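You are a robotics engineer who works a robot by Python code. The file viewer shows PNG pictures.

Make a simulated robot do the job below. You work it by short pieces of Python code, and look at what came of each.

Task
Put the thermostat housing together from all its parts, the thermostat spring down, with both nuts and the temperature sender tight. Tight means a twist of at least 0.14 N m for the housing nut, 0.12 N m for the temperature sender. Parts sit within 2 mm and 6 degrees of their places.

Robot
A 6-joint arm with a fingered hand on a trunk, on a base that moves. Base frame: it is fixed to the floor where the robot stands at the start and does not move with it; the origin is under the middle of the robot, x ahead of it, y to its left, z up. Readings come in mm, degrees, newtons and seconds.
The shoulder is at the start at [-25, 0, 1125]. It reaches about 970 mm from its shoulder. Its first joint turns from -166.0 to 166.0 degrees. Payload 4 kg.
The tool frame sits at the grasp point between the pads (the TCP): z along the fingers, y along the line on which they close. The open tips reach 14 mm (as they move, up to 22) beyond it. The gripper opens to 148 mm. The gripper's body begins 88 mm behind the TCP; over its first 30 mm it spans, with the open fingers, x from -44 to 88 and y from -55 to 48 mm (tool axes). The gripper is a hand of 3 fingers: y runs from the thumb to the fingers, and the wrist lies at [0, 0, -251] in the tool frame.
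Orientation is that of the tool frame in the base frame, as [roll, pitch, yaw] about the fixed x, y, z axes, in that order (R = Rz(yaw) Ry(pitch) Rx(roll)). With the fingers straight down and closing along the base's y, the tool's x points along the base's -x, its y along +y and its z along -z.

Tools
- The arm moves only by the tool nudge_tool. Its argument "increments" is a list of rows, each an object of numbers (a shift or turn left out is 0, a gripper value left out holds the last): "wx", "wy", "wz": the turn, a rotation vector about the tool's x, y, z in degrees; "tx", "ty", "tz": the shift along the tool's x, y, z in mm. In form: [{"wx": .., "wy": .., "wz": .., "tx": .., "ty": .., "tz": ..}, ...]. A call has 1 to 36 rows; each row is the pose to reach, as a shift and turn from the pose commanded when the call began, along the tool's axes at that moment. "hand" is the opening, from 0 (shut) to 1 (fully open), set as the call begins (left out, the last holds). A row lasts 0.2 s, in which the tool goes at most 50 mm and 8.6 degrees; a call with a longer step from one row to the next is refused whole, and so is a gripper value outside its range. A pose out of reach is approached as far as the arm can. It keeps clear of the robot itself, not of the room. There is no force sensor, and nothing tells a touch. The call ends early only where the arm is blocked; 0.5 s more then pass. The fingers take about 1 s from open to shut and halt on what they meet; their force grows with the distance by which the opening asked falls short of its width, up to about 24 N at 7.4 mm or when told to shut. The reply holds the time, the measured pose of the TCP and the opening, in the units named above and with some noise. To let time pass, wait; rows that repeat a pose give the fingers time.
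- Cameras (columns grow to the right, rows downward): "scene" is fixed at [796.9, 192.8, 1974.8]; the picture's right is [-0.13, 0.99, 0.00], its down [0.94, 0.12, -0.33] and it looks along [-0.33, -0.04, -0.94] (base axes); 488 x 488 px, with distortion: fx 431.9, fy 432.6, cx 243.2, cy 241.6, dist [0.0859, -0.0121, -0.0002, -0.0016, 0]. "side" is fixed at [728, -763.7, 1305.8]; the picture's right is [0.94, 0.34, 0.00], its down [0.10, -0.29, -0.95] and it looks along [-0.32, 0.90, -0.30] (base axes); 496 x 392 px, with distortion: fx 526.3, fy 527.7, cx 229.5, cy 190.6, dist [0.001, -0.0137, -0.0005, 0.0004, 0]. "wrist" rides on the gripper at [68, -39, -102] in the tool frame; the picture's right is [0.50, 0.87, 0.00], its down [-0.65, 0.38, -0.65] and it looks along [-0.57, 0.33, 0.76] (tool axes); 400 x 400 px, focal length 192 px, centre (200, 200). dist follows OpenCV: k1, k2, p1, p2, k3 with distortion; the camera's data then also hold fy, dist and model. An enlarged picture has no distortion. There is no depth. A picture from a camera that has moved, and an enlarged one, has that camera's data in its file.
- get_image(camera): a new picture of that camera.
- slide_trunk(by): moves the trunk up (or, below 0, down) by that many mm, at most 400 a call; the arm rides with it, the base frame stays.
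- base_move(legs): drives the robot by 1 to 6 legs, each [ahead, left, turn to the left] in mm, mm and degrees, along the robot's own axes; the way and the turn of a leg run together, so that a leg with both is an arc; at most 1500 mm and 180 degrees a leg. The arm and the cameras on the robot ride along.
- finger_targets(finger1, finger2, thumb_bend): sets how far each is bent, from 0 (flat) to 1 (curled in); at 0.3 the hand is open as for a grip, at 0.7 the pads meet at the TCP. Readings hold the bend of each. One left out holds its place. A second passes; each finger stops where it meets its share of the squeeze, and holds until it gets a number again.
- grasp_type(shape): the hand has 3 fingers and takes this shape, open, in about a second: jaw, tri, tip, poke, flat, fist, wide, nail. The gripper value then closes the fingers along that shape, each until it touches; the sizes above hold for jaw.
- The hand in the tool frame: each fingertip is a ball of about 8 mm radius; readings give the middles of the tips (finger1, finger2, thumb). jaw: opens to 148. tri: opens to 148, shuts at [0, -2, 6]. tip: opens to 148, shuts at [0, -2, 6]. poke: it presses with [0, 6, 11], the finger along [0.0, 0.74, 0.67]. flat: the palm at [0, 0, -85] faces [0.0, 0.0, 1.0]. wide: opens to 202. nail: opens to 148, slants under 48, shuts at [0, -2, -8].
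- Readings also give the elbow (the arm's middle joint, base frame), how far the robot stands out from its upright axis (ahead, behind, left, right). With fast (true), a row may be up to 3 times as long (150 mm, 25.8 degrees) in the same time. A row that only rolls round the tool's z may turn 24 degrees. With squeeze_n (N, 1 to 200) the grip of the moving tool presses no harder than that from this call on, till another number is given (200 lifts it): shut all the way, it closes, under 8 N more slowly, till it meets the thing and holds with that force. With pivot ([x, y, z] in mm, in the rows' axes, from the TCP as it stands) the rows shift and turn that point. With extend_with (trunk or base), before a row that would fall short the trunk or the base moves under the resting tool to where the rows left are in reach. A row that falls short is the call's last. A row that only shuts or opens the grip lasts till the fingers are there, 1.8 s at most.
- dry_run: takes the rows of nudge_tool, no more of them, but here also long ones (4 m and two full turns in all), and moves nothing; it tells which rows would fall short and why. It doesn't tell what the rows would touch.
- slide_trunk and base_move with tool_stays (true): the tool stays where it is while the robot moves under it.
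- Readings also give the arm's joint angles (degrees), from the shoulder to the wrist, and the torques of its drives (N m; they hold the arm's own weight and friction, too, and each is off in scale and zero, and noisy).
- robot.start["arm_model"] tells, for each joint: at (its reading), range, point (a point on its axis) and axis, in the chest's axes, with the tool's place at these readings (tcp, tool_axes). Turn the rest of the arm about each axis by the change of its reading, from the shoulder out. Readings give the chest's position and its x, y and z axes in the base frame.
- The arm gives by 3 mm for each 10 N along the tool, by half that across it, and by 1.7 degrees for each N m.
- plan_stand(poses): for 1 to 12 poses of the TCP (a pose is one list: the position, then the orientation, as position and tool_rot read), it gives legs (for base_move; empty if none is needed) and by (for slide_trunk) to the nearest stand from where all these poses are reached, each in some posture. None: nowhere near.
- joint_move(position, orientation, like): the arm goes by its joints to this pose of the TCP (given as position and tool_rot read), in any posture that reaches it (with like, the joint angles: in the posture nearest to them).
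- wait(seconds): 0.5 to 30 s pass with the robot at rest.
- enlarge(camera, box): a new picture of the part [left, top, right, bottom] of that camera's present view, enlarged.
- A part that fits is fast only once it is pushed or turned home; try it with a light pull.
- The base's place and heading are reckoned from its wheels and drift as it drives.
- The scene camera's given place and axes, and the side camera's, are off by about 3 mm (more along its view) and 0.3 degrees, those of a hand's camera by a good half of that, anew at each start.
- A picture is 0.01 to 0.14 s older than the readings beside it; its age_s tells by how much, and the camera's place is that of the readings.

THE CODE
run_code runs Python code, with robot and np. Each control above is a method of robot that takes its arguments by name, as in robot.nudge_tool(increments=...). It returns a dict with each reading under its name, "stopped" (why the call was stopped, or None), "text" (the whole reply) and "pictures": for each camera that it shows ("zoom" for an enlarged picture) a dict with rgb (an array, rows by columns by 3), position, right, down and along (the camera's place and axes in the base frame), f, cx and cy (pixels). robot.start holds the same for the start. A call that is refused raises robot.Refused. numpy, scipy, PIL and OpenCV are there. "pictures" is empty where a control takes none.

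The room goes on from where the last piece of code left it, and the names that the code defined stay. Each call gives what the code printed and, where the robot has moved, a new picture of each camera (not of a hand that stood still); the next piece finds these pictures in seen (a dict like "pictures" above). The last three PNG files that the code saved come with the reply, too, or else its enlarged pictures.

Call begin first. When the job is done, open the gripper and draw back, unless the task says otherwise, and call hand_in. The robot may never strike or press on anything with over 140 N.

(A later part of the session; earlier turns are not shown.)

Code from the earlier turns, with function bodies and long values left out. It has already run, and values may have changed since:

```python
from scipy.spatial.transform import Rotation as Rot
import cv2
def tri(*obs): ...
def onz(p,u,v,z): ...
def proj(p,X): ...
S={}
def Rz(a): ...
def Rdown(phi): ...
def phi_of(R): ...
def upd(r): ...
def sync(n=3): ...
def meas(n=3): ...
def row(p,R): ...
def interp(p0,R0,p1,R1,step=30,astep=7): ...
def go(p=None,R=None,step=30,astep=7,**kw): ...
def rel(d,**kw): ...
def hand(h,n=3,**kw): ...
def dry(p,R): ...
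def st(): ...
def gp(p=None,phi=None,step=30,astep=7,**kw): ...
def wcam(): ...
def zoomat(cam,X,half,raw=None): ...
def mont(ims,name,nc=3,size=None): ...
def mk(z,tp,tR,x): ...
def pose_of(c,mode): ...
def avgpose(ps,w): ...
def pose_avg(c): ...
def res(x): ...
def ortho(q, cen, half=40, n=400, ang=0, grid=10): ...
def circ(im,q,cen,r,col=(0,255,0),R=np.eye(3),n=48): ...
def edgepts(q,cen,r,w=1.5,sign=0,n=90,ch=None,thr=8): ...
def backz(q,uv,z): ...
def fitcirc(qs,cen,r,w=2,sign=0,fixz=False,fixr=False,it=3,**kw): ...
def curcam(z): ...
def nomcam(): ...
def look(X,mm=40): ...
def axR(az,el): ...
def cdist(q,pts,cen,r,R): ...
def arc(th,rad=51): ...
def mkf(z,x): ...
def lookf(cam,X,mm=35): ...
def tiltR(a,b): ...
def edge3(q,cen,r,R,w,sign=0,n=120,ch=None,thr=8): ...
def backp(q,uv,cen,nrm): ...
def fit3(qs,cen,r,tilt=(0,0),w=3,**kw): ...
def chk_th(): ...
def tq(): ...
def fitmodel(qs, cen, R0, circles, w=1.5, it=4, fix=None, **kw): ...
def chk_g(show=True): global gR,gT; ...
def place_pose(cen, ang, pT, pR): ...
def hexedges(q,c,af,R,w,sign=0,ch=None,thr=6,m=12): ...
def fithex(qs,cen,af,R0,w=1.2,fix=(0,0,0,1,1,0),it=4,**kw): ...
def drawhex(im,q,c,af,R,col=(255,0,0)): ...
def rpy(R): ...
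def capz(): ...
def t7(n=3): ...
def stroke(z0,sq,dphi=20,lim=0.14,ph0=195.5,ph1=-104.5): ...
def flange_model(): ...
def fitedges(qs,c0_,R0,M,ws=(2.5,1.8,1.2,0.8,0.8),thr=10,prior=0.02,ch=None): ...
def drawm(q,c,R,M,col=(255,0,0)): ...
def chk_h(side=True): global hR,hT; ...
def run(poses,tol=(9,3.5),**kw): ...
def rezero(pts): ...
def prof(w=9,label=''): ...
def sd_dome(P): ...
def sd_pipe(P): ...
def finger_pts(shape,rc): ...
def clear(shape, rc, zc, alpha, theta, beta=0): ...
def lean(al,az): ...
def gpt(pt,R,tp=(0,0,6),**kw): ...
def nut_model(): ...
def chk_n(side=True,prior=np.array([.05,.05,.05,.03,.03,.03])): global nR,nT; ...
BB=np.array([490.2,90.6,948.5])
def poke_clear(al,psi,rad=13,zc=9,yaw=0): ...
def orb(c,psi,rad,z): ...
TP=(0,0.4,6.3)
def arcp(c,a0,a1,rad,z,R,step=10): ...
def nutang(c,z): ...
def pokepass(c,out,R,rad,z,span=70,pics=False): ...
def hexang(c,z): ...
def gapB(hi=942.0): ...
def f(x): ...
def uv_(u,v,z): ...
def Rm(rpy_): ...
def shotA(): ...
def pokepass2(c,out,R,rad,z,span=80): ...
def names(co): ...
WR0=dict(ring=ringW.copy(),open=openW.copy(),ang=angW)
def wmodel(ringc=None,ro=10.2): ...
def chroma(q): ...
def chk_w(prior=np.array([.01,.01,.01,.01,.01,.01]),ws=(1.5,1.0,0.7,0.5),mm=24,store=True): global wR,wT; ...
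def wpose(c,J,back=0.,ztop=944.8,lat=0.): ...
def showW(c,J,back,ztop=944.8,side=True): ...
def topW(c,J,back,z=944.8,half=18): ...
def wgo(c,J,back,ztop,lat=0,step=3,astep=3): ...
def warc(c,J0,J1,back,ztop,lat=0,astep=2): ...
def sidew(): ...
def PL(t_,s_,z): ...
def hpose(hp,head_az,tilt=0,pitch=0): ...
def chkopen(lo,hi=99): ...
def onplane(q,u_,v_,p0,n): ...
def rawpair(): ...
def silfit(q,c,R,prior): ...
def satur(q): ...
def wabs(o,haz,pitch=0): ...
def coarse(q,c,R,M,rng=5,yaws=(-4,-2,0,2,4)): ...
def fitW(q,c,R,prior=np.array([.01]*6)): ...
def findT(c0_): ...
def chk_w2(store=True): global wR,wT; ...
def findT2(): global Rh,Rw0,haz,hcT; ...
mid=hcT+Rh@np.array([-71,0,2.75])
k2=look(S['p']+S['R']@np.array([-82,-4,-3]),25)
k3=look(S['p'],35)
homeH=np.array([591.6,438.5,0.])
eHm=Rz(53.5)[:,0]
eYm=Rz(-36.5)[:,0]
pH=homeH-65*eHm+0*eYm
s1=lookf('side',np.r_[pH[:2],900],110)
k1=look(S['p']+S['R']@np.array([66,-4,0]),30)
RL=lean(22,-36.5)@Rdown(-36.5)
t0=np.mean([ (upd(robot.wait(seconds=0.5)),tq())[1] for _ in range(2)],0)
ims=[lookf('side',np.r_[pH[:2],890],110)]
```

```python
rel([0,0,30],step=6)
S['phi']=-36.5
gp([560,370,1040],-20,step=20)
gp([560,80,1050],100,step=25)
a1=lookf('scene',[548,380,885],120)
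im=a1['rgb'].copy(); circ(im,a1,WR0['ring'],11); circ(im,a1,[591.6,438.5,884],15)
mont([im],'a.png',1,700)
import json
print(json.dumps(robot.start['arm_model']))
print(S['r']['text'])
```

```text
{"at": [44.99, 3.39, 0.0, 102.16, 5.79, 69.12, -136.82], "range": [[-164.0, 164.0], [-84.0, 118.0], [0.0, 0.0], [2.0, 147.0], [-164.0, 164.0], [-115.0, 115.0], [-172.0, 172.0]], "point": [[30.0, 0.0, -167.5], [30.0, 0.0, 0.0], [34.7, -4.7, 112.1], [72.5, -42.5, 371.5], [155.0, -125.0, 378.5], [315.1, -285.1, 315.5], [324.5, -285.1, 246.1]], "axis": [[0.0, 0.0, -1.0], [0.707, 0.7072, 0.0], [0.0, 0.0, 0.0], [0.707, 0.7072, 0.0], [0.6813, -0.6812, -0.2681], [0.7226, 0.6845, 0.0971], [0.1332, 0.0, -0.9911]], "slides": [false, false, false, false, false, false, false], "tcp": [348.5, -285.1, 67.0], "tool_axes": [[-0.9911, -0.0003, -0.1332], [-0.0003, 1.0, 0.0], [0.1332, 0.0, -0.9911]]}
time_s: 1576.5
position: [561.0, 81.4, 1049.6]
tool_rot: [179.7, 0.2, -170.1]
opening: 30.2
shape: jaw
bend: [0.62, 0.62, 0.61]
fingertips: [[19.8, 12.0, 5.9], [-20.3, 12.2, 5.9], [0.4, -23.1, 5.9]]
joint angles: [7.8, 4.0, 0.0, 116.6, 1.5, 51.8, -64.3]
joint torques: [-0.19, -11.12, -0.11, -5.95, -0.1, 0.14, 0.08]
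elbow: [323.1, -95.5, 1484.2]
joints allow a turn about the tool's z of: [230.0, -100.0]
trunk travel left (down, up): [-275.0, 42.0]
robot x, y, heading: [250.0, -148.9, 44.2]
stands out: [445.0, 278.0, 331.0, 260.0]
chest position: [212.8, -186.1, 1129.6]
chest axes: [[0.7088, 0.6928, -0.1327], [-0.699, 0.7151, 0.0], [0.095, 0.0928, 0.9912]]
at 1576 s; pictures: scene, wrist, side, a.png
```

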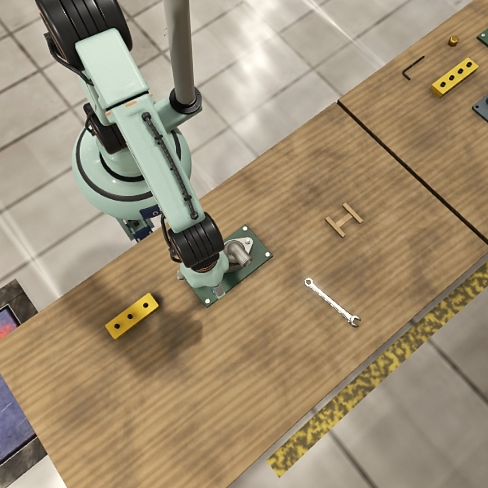

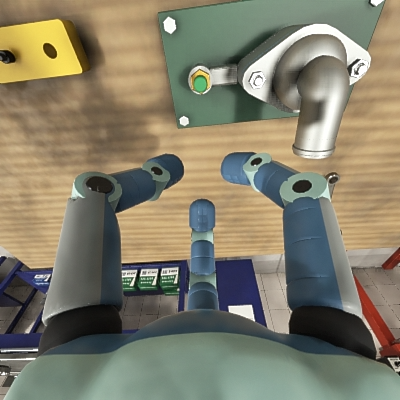

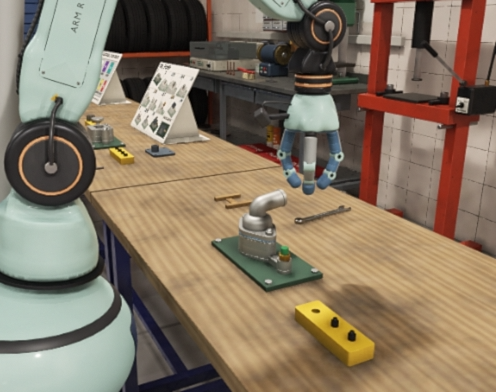

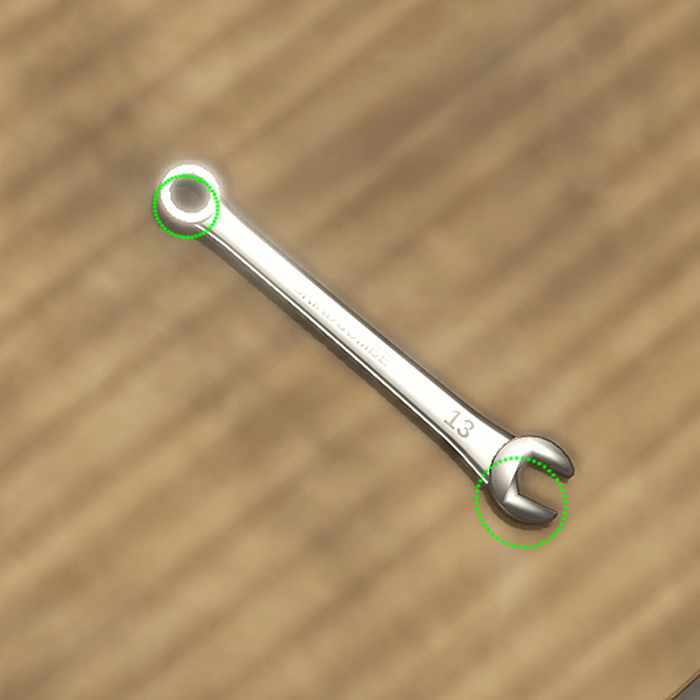

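```python
AM=robot.start['arm_model']
def armfk(r=None):
    r=S['r'] if r is None else r
    qv=np.array(r['joint angles'])-np.array(AM['at']); Cc=np.array(r['chest axes']).T; pc=np.array(r['chest position'])
    Rr=np.eye(3); tt=np.zeros(3); ax=[];pt=[]
    for i in range(7):
        a=np.array(AM['axis'][i]); p=np.array(AM['point'][i])
        if np.linalg.norm(a)<0.5: ax.append(np.zeros(3)); pt.append(np.zeros(3)); continue
        a=Rr@(a/np.linalg.norm(a)); p=Rr@p+tt; ax.append(Cc@a); pt.append(pc+Cc@p)
        Q=Rot.from_rotvec(np.radians(qv[i])*a).as_matrix(); Rr=Q@Rr; tt=Q@(tt-p)+p
    return np.array(ax),np.array(pt),pc+Cc@(Rr@np.array(AM['tcp'])+tt)
print(armfk()[2],S['pm'])
SIG=np.array([0.4,0.5,1e3,0.3,0.08,0.08,1e3])
def force(dt,pc):
    ax,pt,_=armfk(); J=np.cross(ax,(np.array(pc)-pt)/1000)   # tau = J F
    W=J/SIG[:,None]; F=np.linalg.lstsq(W,dt/SIG,rcond=None)[0]
    return F,dt-J@F
def tqn(n=2):
    v=[tq()]
    for i in range(n-1): upd(robot.wait(seconds=0.5)); v.append(tq())
    return np.mean(v,0)
upd(robot.grasp_type(shape='poke'))
lam=-56
RB=lean(30,lam)@Rdown(lam+180)
gpt(orb(BB,-75,40,1000),RB,tp=TP,step=15,astep=5)
gpt(orb(BB,-75,30,960),RB,tp=TP,step=10)
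gpt(orb(BB,-80,24,950.5),RB,tp=TP,step=4)
st()
a,cf,q=hexang(BB,944.3); print(a,cf,q['ap']-S['p'])
mont([q,ortho(q,np.r_[BB[:2],944.3],14,560,0,5),lookf('side',orb(BB,-80,12,945),28)],'a.png',2,700)
```

```text
[ 559.04   80.89 1050.48] [ 561.    81.4 1049.6]
pos [496.9  64.4 955.1] err [ 0.58  0.33 -0.66] rerr [-0.36 -0.    0.1 ] phi 124.0 open 0.0 tips [[16.9, 10.8, -32.6], [-16.2, 9.8, -31.5], [0.1, 0.1, 5.8]] q [24.1, 13.1, 0.0, 132.6, 47.0, 46.3, -142.7]
49.68212890625 0.597396969795227 [ 0.73 -0.01 -0.44]
at 1582 s; pictures: scene, wrist, side, a.png
```

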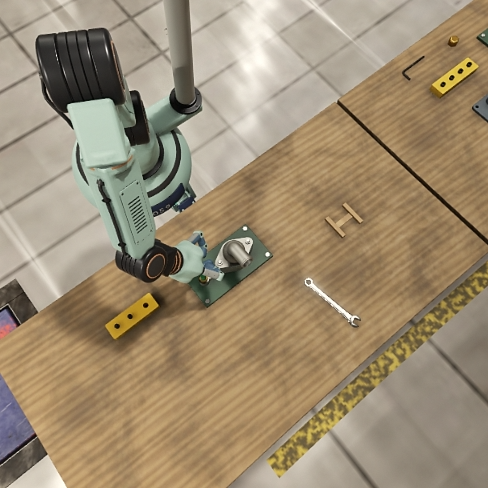

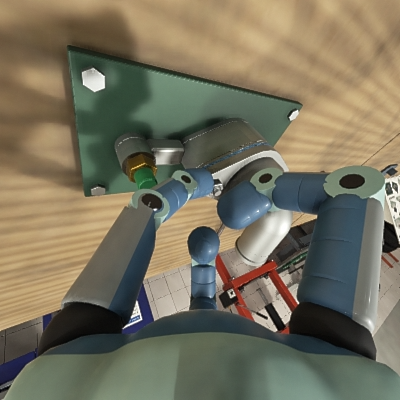

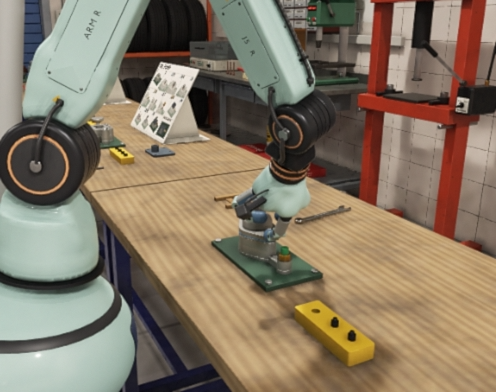

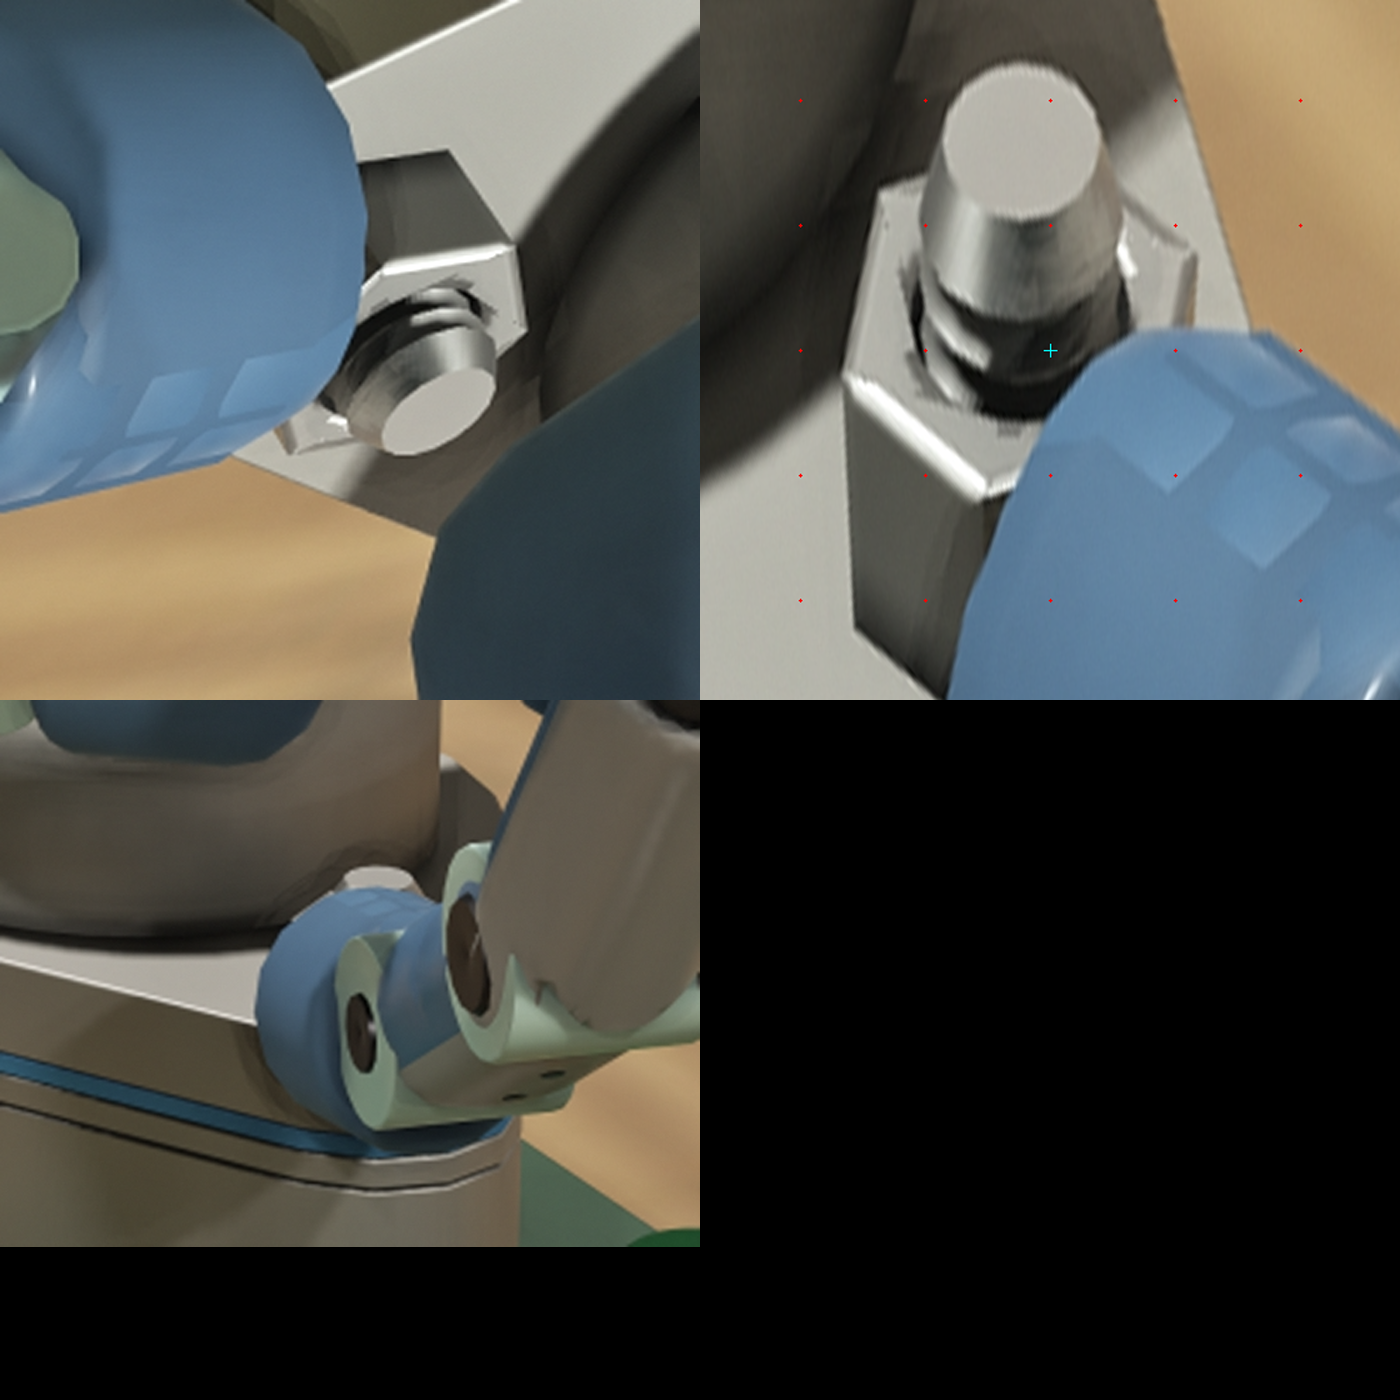

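```python
cBc=BB+np.array([-1.1-0.7,0.5,0])     # stud axis in commanded coordinates, first guess
def tipc(): return S['p']+S['R']@np.array(TP)
gpt(orb(cBc,-110,22,951),RB,tp=TP,step=4)
gpt(orb(cBc,-142,17.0,951),RB,tp=TP,step=4)
t0=tqn(2)
for z in np.arange(949.5,945.4,-0.5):
    gpt(orb(cBc,-142,17.0,z),RB,tp=TP,step=1); F,res=force(tq()-t0,tipc())
    print(z,np.round(F,1),np.round(res,2))
    if F[2]<-6: break
zt_=z
s1=lookf('side',orb(BB,-142,10,945),24); q=look(orb(BB,-142,8,944),18)
gpt(orb(cBc,-142,17.0,951),RB,tp=TP,step=2)
mont([s1,q],'a.png',2,700)
```

```text
949.5 [ 0.1  0.4 -0.1] [-0.23 -0.04  0.08 -0.1  -0.02 -0.   -0.01]
949.0 [0.1 0.2 0. ] [-0.27 -0.04 -0.04 -0.12 -0.03 -0.    0.01]
948.5 [ 0.2 -0.3  0.7] [-0.25 -0.31 -0.14  0.04 -0.01 -0.01  0.04]
948.0 [ 0.1 -0.4  0.6] [-0.21 -0.07 -0.18 -0.07 -0.02 -0.    0.02]
947.5 [-0.6  0.1 -0.2] [-0.12  0.09 -0.08 -0.12 -0.02  0.    0.03]
947.0 [-0.7  0.6 -0.5] [-0.47 -0.13 -0.11 -0.18 -0.05 -0.01  0.07]
946.5 [-0.6  0.7 -0.7] [-0.28 -0.16 -0.26 -0.06 -0.02 -0.01  0.01]
946.0 [-0.9  1.4 -2. ] [-0.29 -0.13 -0.11 -0.09 -0.03 -0.01  0.06]
945.5 [-0.7  1.9 -2.4] [-0.35  0.37  0.06 -0.4  -0.06  0.02  0.08]
at 1590 s; pictures: scene, wrist, side, a.png
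```

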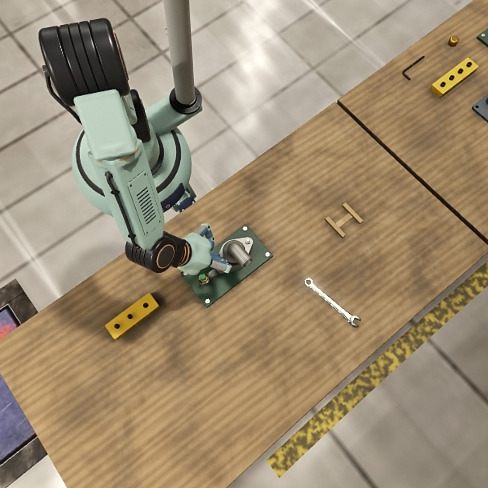

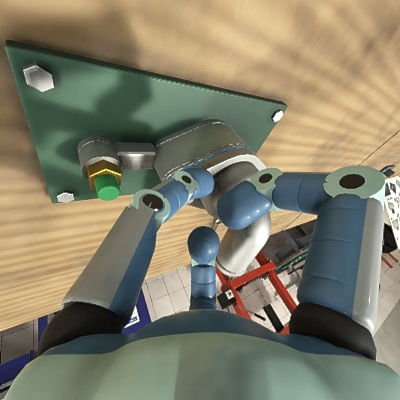

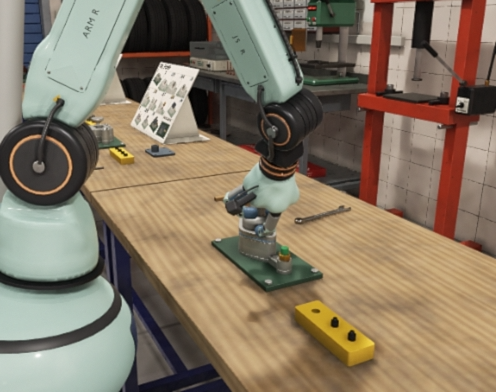

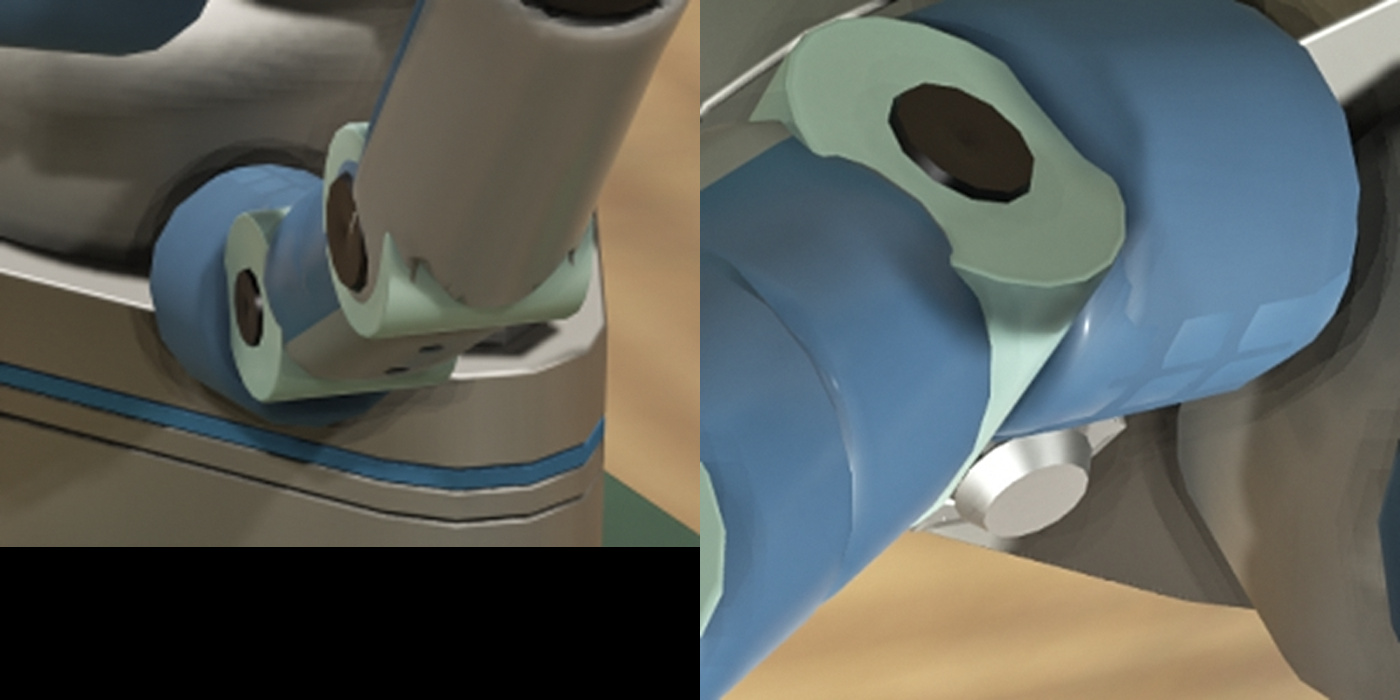

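```python
def e_(a): return Rz(a)[:,0]
def nutang(c,zt=944.3):
    a,cf,q=hexang(c,zt); return (a+30)%60,cf,q
def push(cc,R,gam,z,rho=20,Fmax=8,trav=7,slope=30,stp=1.0,off=0.7,pics=False,sgn=1,back=True):
    # push the corner at azimuth gam of the nut at cc (commanded coords); sgn=+1 clockwise
    K=np.r_[cc[:2],z]+7.5*e_(gam); n=e_(gam+30*sgn); t=e_(gam-60*sgn)
    P0=K-off*t+10.0*n
    gpt(P0+3*n,R,tp=TP,step=3); gpt(P0,R,tp=TP,step=1.5)
    t0=tqn(2); p=P0.copy(); F=np.zeros(3); ims=[]; log=[]; path=[p.copy()]; s=0; Tbest=0
    while s<trav:
        inc=np.linalg.norm(F)>2.5
        d=(e_(gam+sgn*(210+rho))*np.cos(np.radians(slope))-np.array([0,0,np.sin(np.radians(slope))])) if inc else -n
        p=p+d*stp; s+=stp; gpt(p,R,tp=TP,step=5); path.append(p.copy())
        F,res=force(tq()-t0,K-[0,0,3]); T=-sgn*np.cross(7.5*e_(gam),F)[2]/1000
        az=np.degrees(np.arctan2(F[1],F[0])); el=np.degrees(np.arctan2(-F[2],np.hypot(*F[:2])))
        tipm=S['pm']+S['Rm']@np.array(S['r']['fingertips'][2])-np.r_[cc[:2],0]
        print('s %.1f F %.1f rho %.0f el %.0f T %.3f'%(s,np.linalg.norm(F),sgn*((az-gam-sgn*210+180)%360-180),el,T),'tip',np.round(tipm,1),S['r']['fingertips'][2])
        if pics: ims.append(look(np.r_[cc[:2],944],16))
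        Tbest=max(Tbest,T)
        if np.linalg.norm(F)>Fmax: break
        if Tbest>0.04 and T<0.5*Tbest: print('slipped'); break
    if back:
        for pp in path[::-1][1:][::2]: gpt(pp,R,tp=TP,step=3)
        gpt(P0+3*n,R,tp=TP,step=3)
    return ims
def viewB():
    gpt(orb(cBc,-60,27,950),RB,tp=TP,step=4); return nutang(BB+[-1.1,0.5,0])
gpt(orb(cBc,-110,24,950),RB,tp=TP,step=4)
g0,cf,q0=viewB(); print('corner',g0,cf)
ims=push(cBc,RB,-101,947.4,Fmax=8,trav=6,pics=True)
g1,cf,q1=viewB(); print('corner',g1,cf)
mont([q0]+ims[::2]+[q1],'a.png',3,500)
```

```text
corner 17.00442886352539 0.45198723673820496
s 1.0 F 0.5 rho -72 el -57 T -0.002 tip [  3.8 -16.3 948.7] [-0.1, -0.2, 5.6]
s 2.0 F 0.8 rho -45 el -58 T -0.001 tip [  4.  -14.3 947.8] [-0.1, -0.2, 5.6]
s 3.0 F 1.3 rho -9 el -14 T 0.003 tip [  3.1 -14.7 948. ] [-0.1, -0.2, 5.6]
s 4.0 F 5.0 rho -4 el 29 T 0.015 tip [  3.  -13.  949.4] [-0.1, -0.2, 5.6]
s 5.0 F 6.8 rho -3 el 33 T 0.019 tip [  2.6 -13.  949. ] [-0.1, -0.2, 5.6]
s 6.0 F 6.6 rho -9 el 29 T 0.016 tip [  2.  -13.6 948. ] [-0.1, -0.2, 5.6]
corner 10.699760437011719 0.1929677128791809
at 1601 s; pictures: scene, wrist, side, a.png
```

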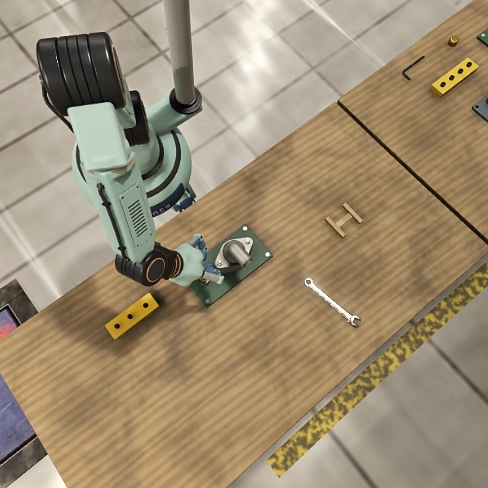

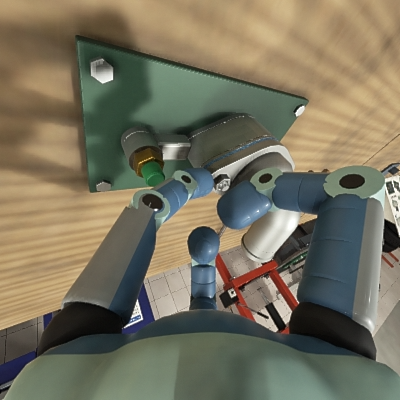

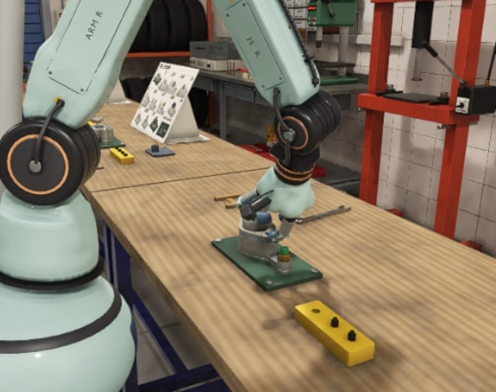

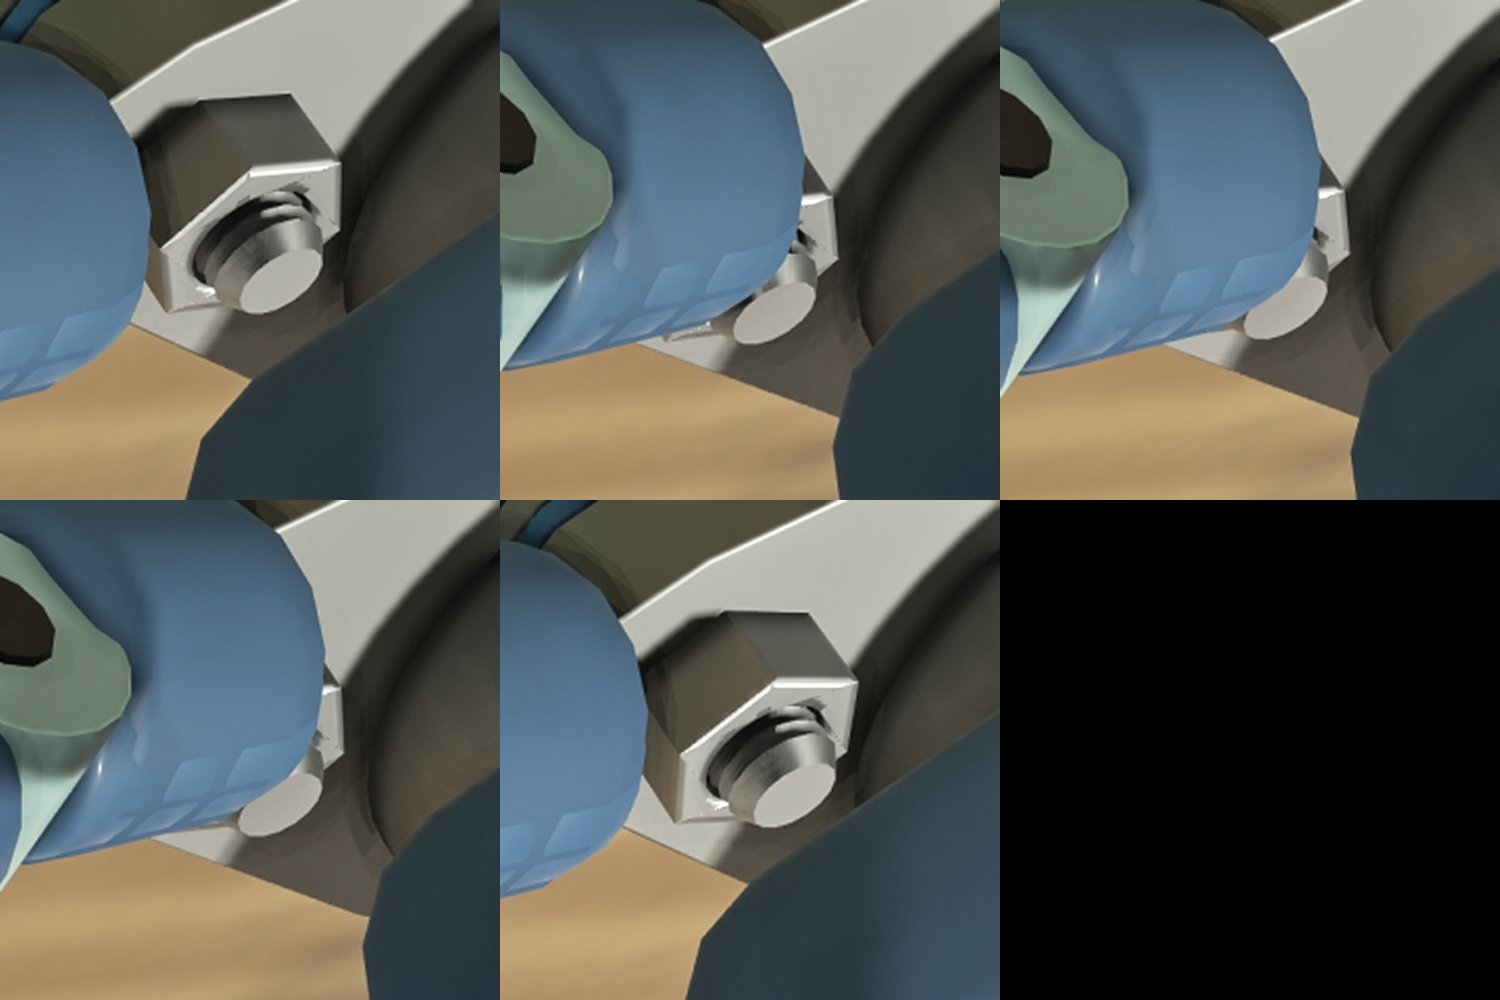

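```python
def hexfit(q,c,zt=944.3,rng=2.0,g0=None):
    f=q['rgb'].astype(np.float32); g=cv2.GaussianBlur(f.mean(2),(0,0),0.9)
    gx=cv2.Sobel(g,cv2.CV_32F,1,0)/8; gy=cv2.Sobel(g,cv2.CV_32F,0,1)/8
    blue=cv2.dilate((f[...,2]>f[...,0]+9).astype(np.uint8),np.ones((9,9)))>0; gx[blue]=0; gy[blue]=0
    vd=np.array(q['position'])-c; va=np.degrees(np.arctan2(vd[1],vd[0])); ts=np.linspace(.1,.9,9)[:,None]
    def model(ga):
        P=[];T=[]
        for k in range(6):
            a=ga+60*k; K0=7.45*e_(a); K1=7.45*e_(a+60); fr=np.cos(np.radians(a+30-va))
            P.append(K0+(K1-K0)*ts+[0,0,zt-0.15]); T.append(np.tile(K1-K0,(9,1)))
            if fr>0.15: P.append(K0+(K1-K0)*ts+[0,0,zt-6.3]); T.append(np.tile(K1-K0,(9,1)))
            if np.cos(np.radians(a-va))>-0.4: P.append(K0+[0,0,zt-0.3]-ts*[0,0,6]); T.append(np.tile([0,0,1.],(9,1)))
        return np.concatenate(P),np.concatenate(T)
    def score(ga,dxy):
        P,T=model(ga); P=P+np.r_[c[:2],0]; u0=proj(q,P); tt=proj(q,P+0.02*T)-u0; tt/=np.linalg.norm(tt,axis=1)[:,None]
        uv=proj(q,P[None]+np.c_[dxy,np.zeros(len(dxy))][:,None]).astype(np.float32)
        a=cv2.remap(gx,uv[...,0],uv[...,1],cv2.INTER_LINEAR); b=cv2.remap(gy,uv[...,0],uv[...,1],cv2.INTER_LINEAR)
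        return np.sqrt(np.maximum(np.abs(a*tt[:,1]-b*tt[:,0])-np.abs(a*tt[:,0]+b*tt[:,1]),0)).sum(1)
    def search(gs,c0,r,st_):
        o=np.arange(-r,r+1e-6,st_); D=np.stack(np.meshgrid(o,o),-1).reshape(-1,2)+c0
        Sx=np.array([score(ga,D) for ga in gs]); i,j=np.unravel_index(Sx.argmax(),Sx.shape); return gs[i],D[j],Sx.max()
    ga,d,s_=search(np.arange(0,60,2.) if g0 is None else g0+np.arange(-14,15,2.),np.zeros(2),rng,0.25)
    ga,d,s_=search(ga+np.arange(-3,3.1,0.25),d,0.4,0.08)
    im=q['rgb'].copy()
    for u_,v_ in proj(q,model(ga)[0]+np.r_[c[:2]+d,0]): cv2.circle(im,(int(u_*16),int(v_*16)),12,(255,0,0),-1,cv2.LINE_AA,4)
    return ga,d,s_,im
ims=[]
for q_ in (q0,q1):
    ga,d,s_,im=hexfit(q_,BB+[-1.1,0.5,0]); print(ga,d,s_); ims.append(im)
def Rl(lam,al=30): return lean(al,lam)@Rdown(lam+180)
for lam in (-10,-20,-80):
    print(lam,dry(orb(cBc,lam-20,15,947)-Rl(lam)@np.array(TP),Rl(lam)))
mont(ims,'a.png',2,600)
```

```text
16.75 [0.42 1.67] 302.8206289137962
9.75 [0.76 2.4 ] 286.88786222043274
-10 every row is in reach
fingertips at the last pose, as now bent (base frame): [[510.0, 66.0, 986.0], [515.0, 98.0, 985.0], [502.0, 84.0, 947.0]]
-20 every row is in reach
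fingertips at the last pose, as now bent (base frame): [[505.0, 63.0, 986.0], [516.0, 94.0, 985.0], [501.0, 82.0, 947.0]]
-80 every row is in reach
fingertips at the last pose, as now bent (base frame): [[472.0, 63.0, 986.0], [504.0, 69.0, 985.0], [486.0, 77.0, 947.0]]
at 1601 s; pictures: scene, wrist, side, a.png
```

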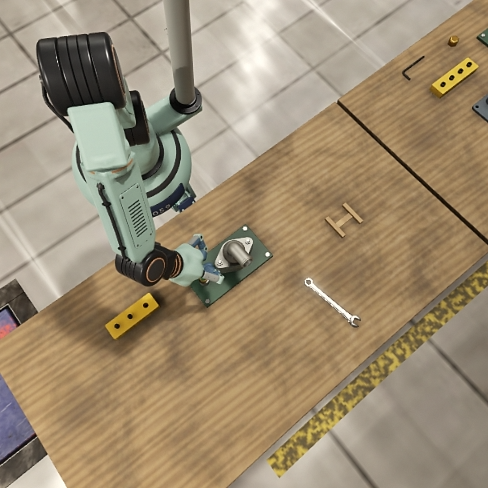

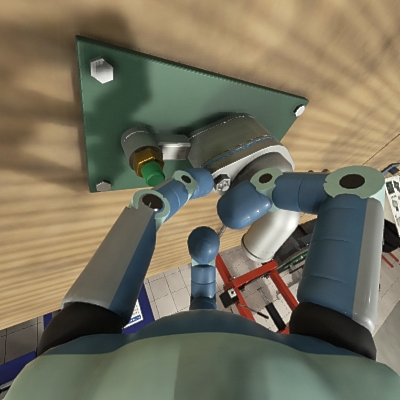

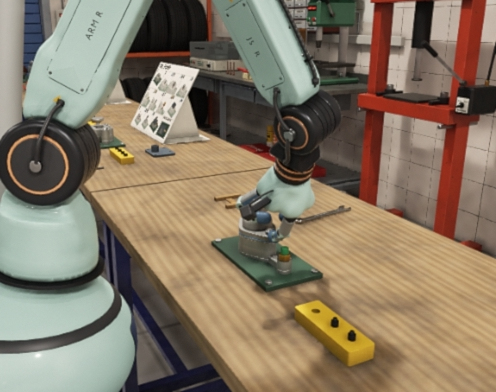

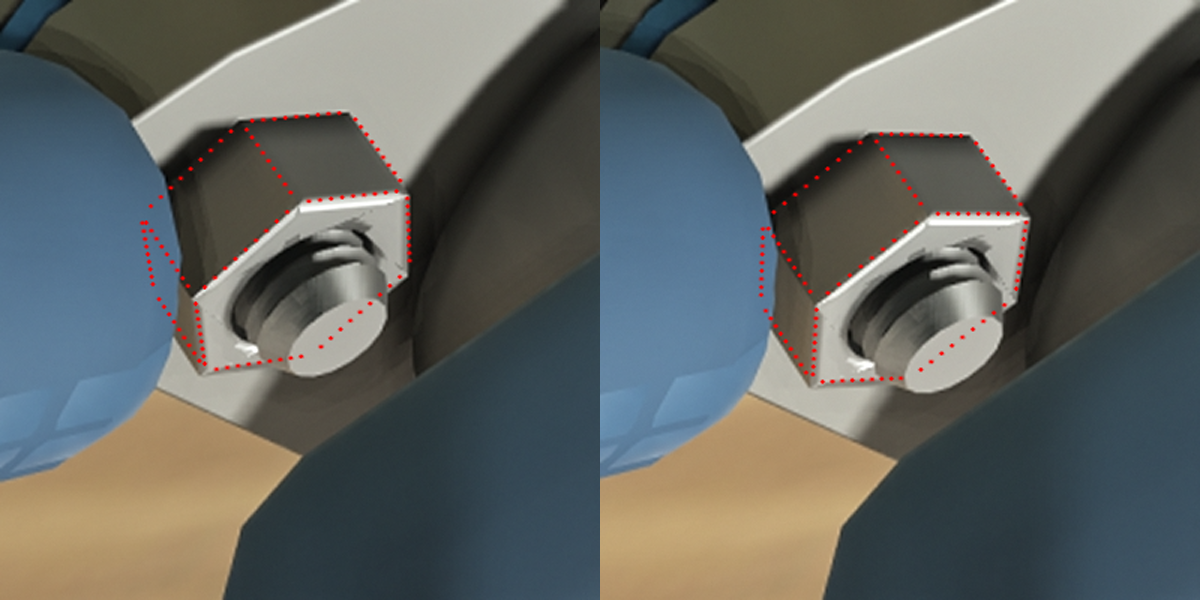

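```python
def rotab(c,ang,p,R):
    c3=np.r_[c[:2],0]; Q=Rz(ang); return c3+Q@(p-c3),Q@R
def orbit(c,ang,astep=5):
    n=max(1,int(np.ceil(abs(ang)/astep))); p,R=S['p'].copy(),S['R'].copy()
    return run([rotab(c,ang*k/n,p,R) for k in range(1,n+1)],tol=(16,5))
def fstr(F,ref):
    az=np.degrees(np.arctan2(F[1],F[0])); el=np.degrees(np.arctan2(-F[2],np.hypot(*F[:2])))
    return 'F %.1f Fh %.1f az-ref %.0f el %.0f'%(np.linalg.norm(F),np.hypot(*F[:2]),(az-ref+180)%360-180,el)
def stroke(cc,cv,nrm,z,ang=45,Fl=14,off=1.5,dl=8,stp=9,pics=True):
    # nrm: azimuth of the flat's outward normal
    R=Rl(nrm+dl); n=e_(nrm); t=e_(nrm-90); P0=np.r_[cc[:2],z]+off*t+16.5*n
    gpt(P0+5*n,R,tp=TP,step=4,astep=5)
    # free-air torques along the arc first
    base=[tq()]; ns=int(round(ang/stp))
    for k in range(ns): orbit(cc,-ang/ns); base.append(tq())
    orbit(cc,ang,7); gpt(P0,R,tp=TP,step=2)
    t0=tqn(2); p=P0.copy(); F=np.zeros(3); s=0
    while s<14 and np.linalg.norm(F)<Fl:
        d=-n*np.cos(np.radians(30))-[0,0,np.sin(np.radians(30))] if np.linalg.norm(F)>2.5 else -n
        p=p+d*1.3; s+=1.3; gpt(p,R,tp=TP,step=5); F,_=force(tq()-t0,np.r_[cc[:2],944]+6.5*n)
    print('loaded s %.1f'%s,fstr(F,nrm+180)); ims=[]; p_l=p.copy(); done=0
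    for k in range(ns):
        orbit(cc,-ang/ns); done+=ang/ns; a=nrm-done
        F,_=force(tq()-t0-(base[k+1]-base[0]),np.r_[cc[:2],944]+6.5*e_(a))
        q=look(np.r_[cv[:2],944],14); ims.append(q)
        print('turned %.0f'%done,fstr(F,a+180),S['r']['fingertips'][2])
    p_,R_=rotab(cc,-done,P0+4*n-R@np.array(TP),R)
    pm_,_=rotab(cc,-done,P0-2.5*n-R@np.array(TP),R)
    go(pm_,R_,step=2); go(p_,R_,step=3)
    return ims
def viewB():
    gpt(orb(cBc,-60,27,950),RB,tp=TP,step=4,astep=5); q=look(np.r_[BB[:2],944.3],15)
    ga,d,s_,im=hexfit(q,BB+[-0.5,2.4,0]); print('corner',ga,d,round(s_)); return ga,im
ims=stroke(cBc,BB,-19,947.2)
g,im=viewB()
mont(ims+[im],'a.png',3,500)
```

```text
STOPPED None 9.30568085128858 0.6401484932491206
Traceback (most recent call last):
  File "code169", line 20, in stroke
    p=p+d*1.3; s+=1.3; gpt(p,R,tp=TP,step=5); F,_=force(tq()-t0,np.r_[cc[:2],944]+6.5*n)
                       ~~~^^^^^^^^^^^^^^^^^^
  File "code79", line 3, in gpt
    def gpt(pt,R,tp=(0,0,6),**kw): return go(np.array(pt)-R@np.array(tp,float),R,**kw)
                                          ~~^^^^^^^^^^^^^^^^^^^^^^^^^^^^^^^^^^^^^^^^^^
  File "code9", line 39, in go
    return run(interp(S['p'],S['R'],p,R,step,astep),**kw)
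  File "code76", line 14, in run
    raise RuntimeError(r['text'])
RuntimeError: time_s: 1612.7
position: [509.6, 85.6, 954.7]
tool_rot: [150.6, -0.2, -101.1]
opening: 0.0
shape: poke
bend: [0.78, 0.78, 0.87]
fingertips: [[16.9, 10.8, -32.6], [-16.2, 9.8, -31.5], [-0.1, -3.1, 6.6]]
joint angles: [14.5, 22.7, 0.0, 113.7, 23.3, 61.7, -155.1]
joint torques: [-4.42, -10.8, -0.26, 0.85, 1.14, 2.23, 0.0]
elbow: [419.8, -49.4, 1431.8]
joints allow a turn about the tool's z of: [320.0, -10.0]
trunk travel left (down, up): [-275.0, 42.0]
robot x, y, heading: [250.0, -148.9, 44.2]
stands out: [480.0, 278.0, 330.0, 260.0]
chest position: [214.9, -186.9, 1127.9]
chest axes: [[0.7087, 0.6928, -0.1332], [-0.6989, 0.7152, 0.0011], [0.096, 0.0923, 0.9911]]
at 1613 s; pictures: scene, wrist, side
```

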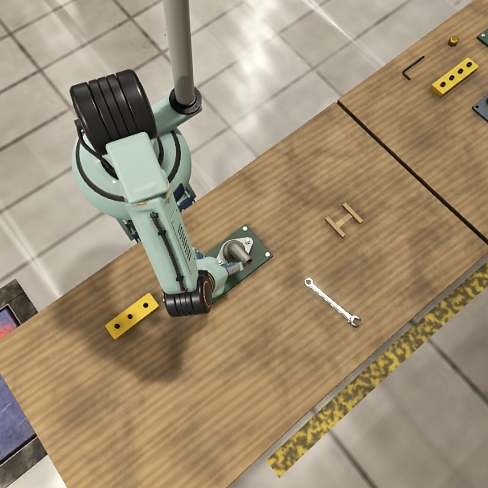

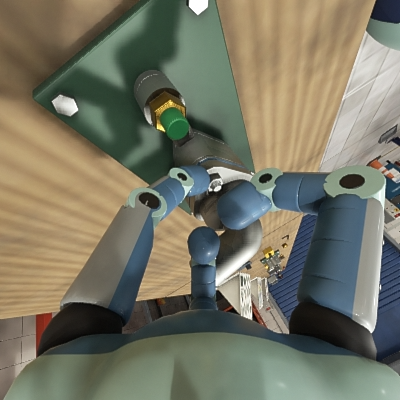

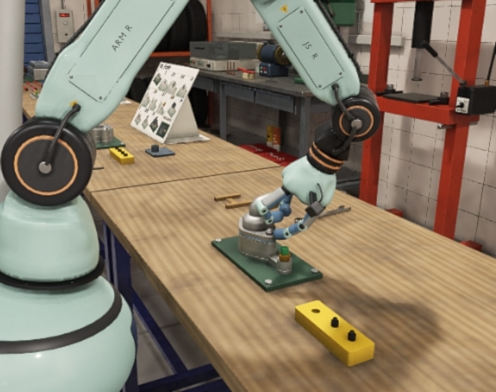

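```python
tl=tqn(2); pl=S['p'].copy(); print(S['pm']-S['p'],tipc()-np.r_[cBc[:2],0])
s1=lookf('side',orb(BB,-19,8,945),24); q=look(orb(BB,-19,5,944),18)
def run2(poses,**kw): return run(poses,tol=(25,6),**kw)
n=e_(-19); R=S['R']
P0=np.r_[cBc[:2],947.2]+1.5*e_(-109)+16.5*n
go(P0-2.5*n-R@np.array(TP),R,step=2,tol=(25,6)); go(P0+4*n-R@np.array(TP),R,step=3)
F,res=force(tl-tqn(2),np.r_[cBc[:2],944]+6.5*n); print(F,fstr(F,161),res,S['pm']-S['p'])
q2=look(np.r_[BB[:2],944.3],15); ga,d,s_,im=hexfit(q2,BB,rng=3); print(ga,d,s_)
mont([s1,q,im],'a.png',2,700)
```

```text
[8.21 0.21 4.39] [  9.46  -4.84 945.25]
[-13.26   3.93  -7.46] F 15.7 Fh 13.8 az-ref 2 el 28 [-0.19  0.32 -0.06 -0.2  -0.02  0.01  0.  ] [ 0.87  1.26 -1.16]
8.0 [-2.58  1.41] 253.1720962696521
at 1618 s; pictures: scene, wrist, side, a.png
```

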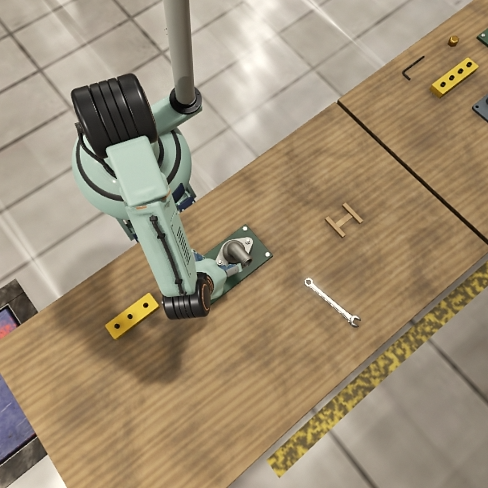

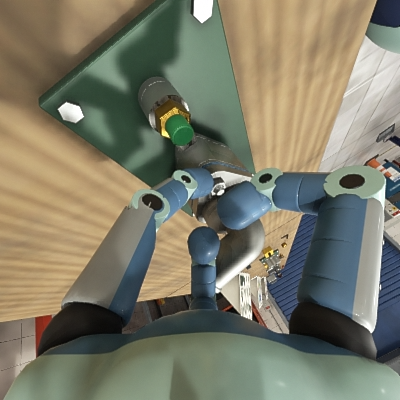

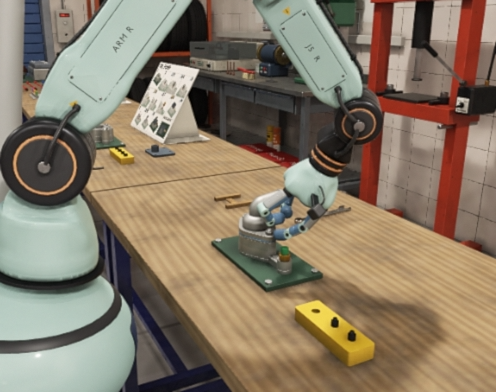

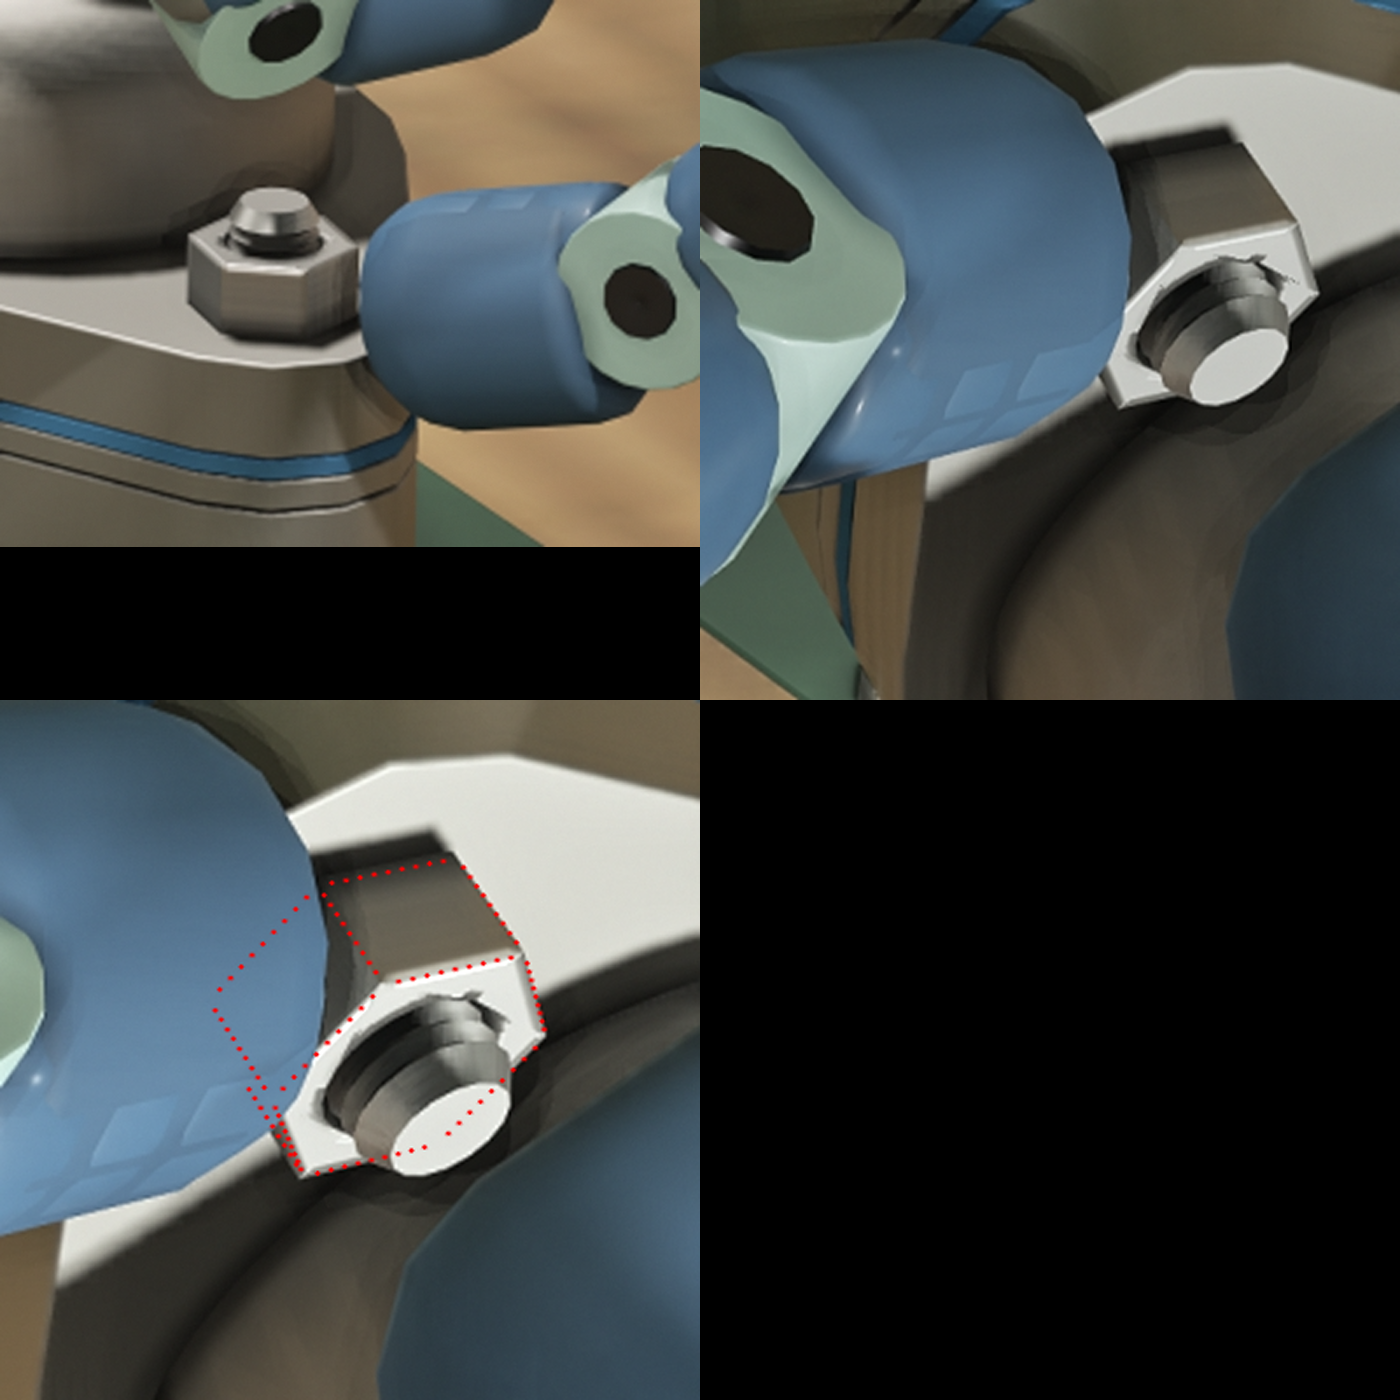

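```python
def gt(pt,R=None,step=3,astep=5): 
    R=S['R'] if R is None else R
    return go(np.array(pt)-R@np.array(TP),R,step=step,astep=astep,tol=(45,7))
def orbit(c,ang,astep=5):
    n=max(1,int(np.ceil(abs(ang)/astep))); p,R=S['p'].copy(),S['R'].copy()
    return run([rotab(c,ang*k/n,p,R) for k in range(1,n+1)],tol=(45,7))
AL=42
nrm=-21; n=e_(nrm); R=Rl(nrm,AL)
print(dry(orb(cBc,nrm,19,953)-R@np.array(TP),R))
gt(orb(cBc,nrm,24,953)); gt(orb(cBc,nrm,24,953),R,astep=3)
gt(orb(cBc,nrm,19.5,952))
ims=[lookf('side',orb(BB,nrm,8,945),24)]
t0=tqn(2)
for z in np.arange(951,944.4,-0.6):
    gt(orb(cBc,nrm,19.5,z)); F,res=force(tq()-t0,orb(cBc,nrm,12,938))
    print(round(z,1),np.round(F,1),S['r']['fingertips'][2])
    if np.linalg.norm(F)>2.5: break
ims+=[lookf('side',orb(BB,nrm,8,945),24),look(orb(BB,nrm,5,943),18),lookf('scene',orb(BB,nrm,8,945),30)]
mont(ims,'a.png',2,700)
```

```text
every row is in reach
fingertips at the last pose, as now bent (base frame): [[519.0, 63.0, 989.0], [530.0, 94.0, 988.0], [507.0, 85.0, 953.0]]
951.0 [-0.2  0.2 -0.3] [0.2, -0.2, 6.3]
950.4 [ 0.  -0.   0.1] [0.2, -0.2, 6.3]
949.8 [ 0.   0.1 -0.1] [0.2, -0.2, 6.3]
949.2 [-0.   0.1 -0.1] [0.2, -0.2, 6.3]
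948.6 [ 0.2 -0.1  0.2] [0.2, -0.2, 6.3]
948.0 [-0.1  0.1 -0. ] [0.2, -0.2, 6.3]
947.4 [-0.1 -0.  -0.1] [0.2, -0.2, 6.3]
946.8 [-0.2  0.1 -0.2] [0.2, -0.2, 6.3]
946.2 [ 0.1 -0.2  0.4] [0.2, -0.2, 6.3]
945.6 [-0.3  0.  -0.1] [0.4, 1.2, 6.3]
945.0 [-0.3  0.  -0.4] [0.4, 1.2, 6.3]
944.4 [-0.7  0.1 -0.6] [0.7, 0.6, 4.0]
at 1627 s; pictures: scene, wrist, side, a.png
```

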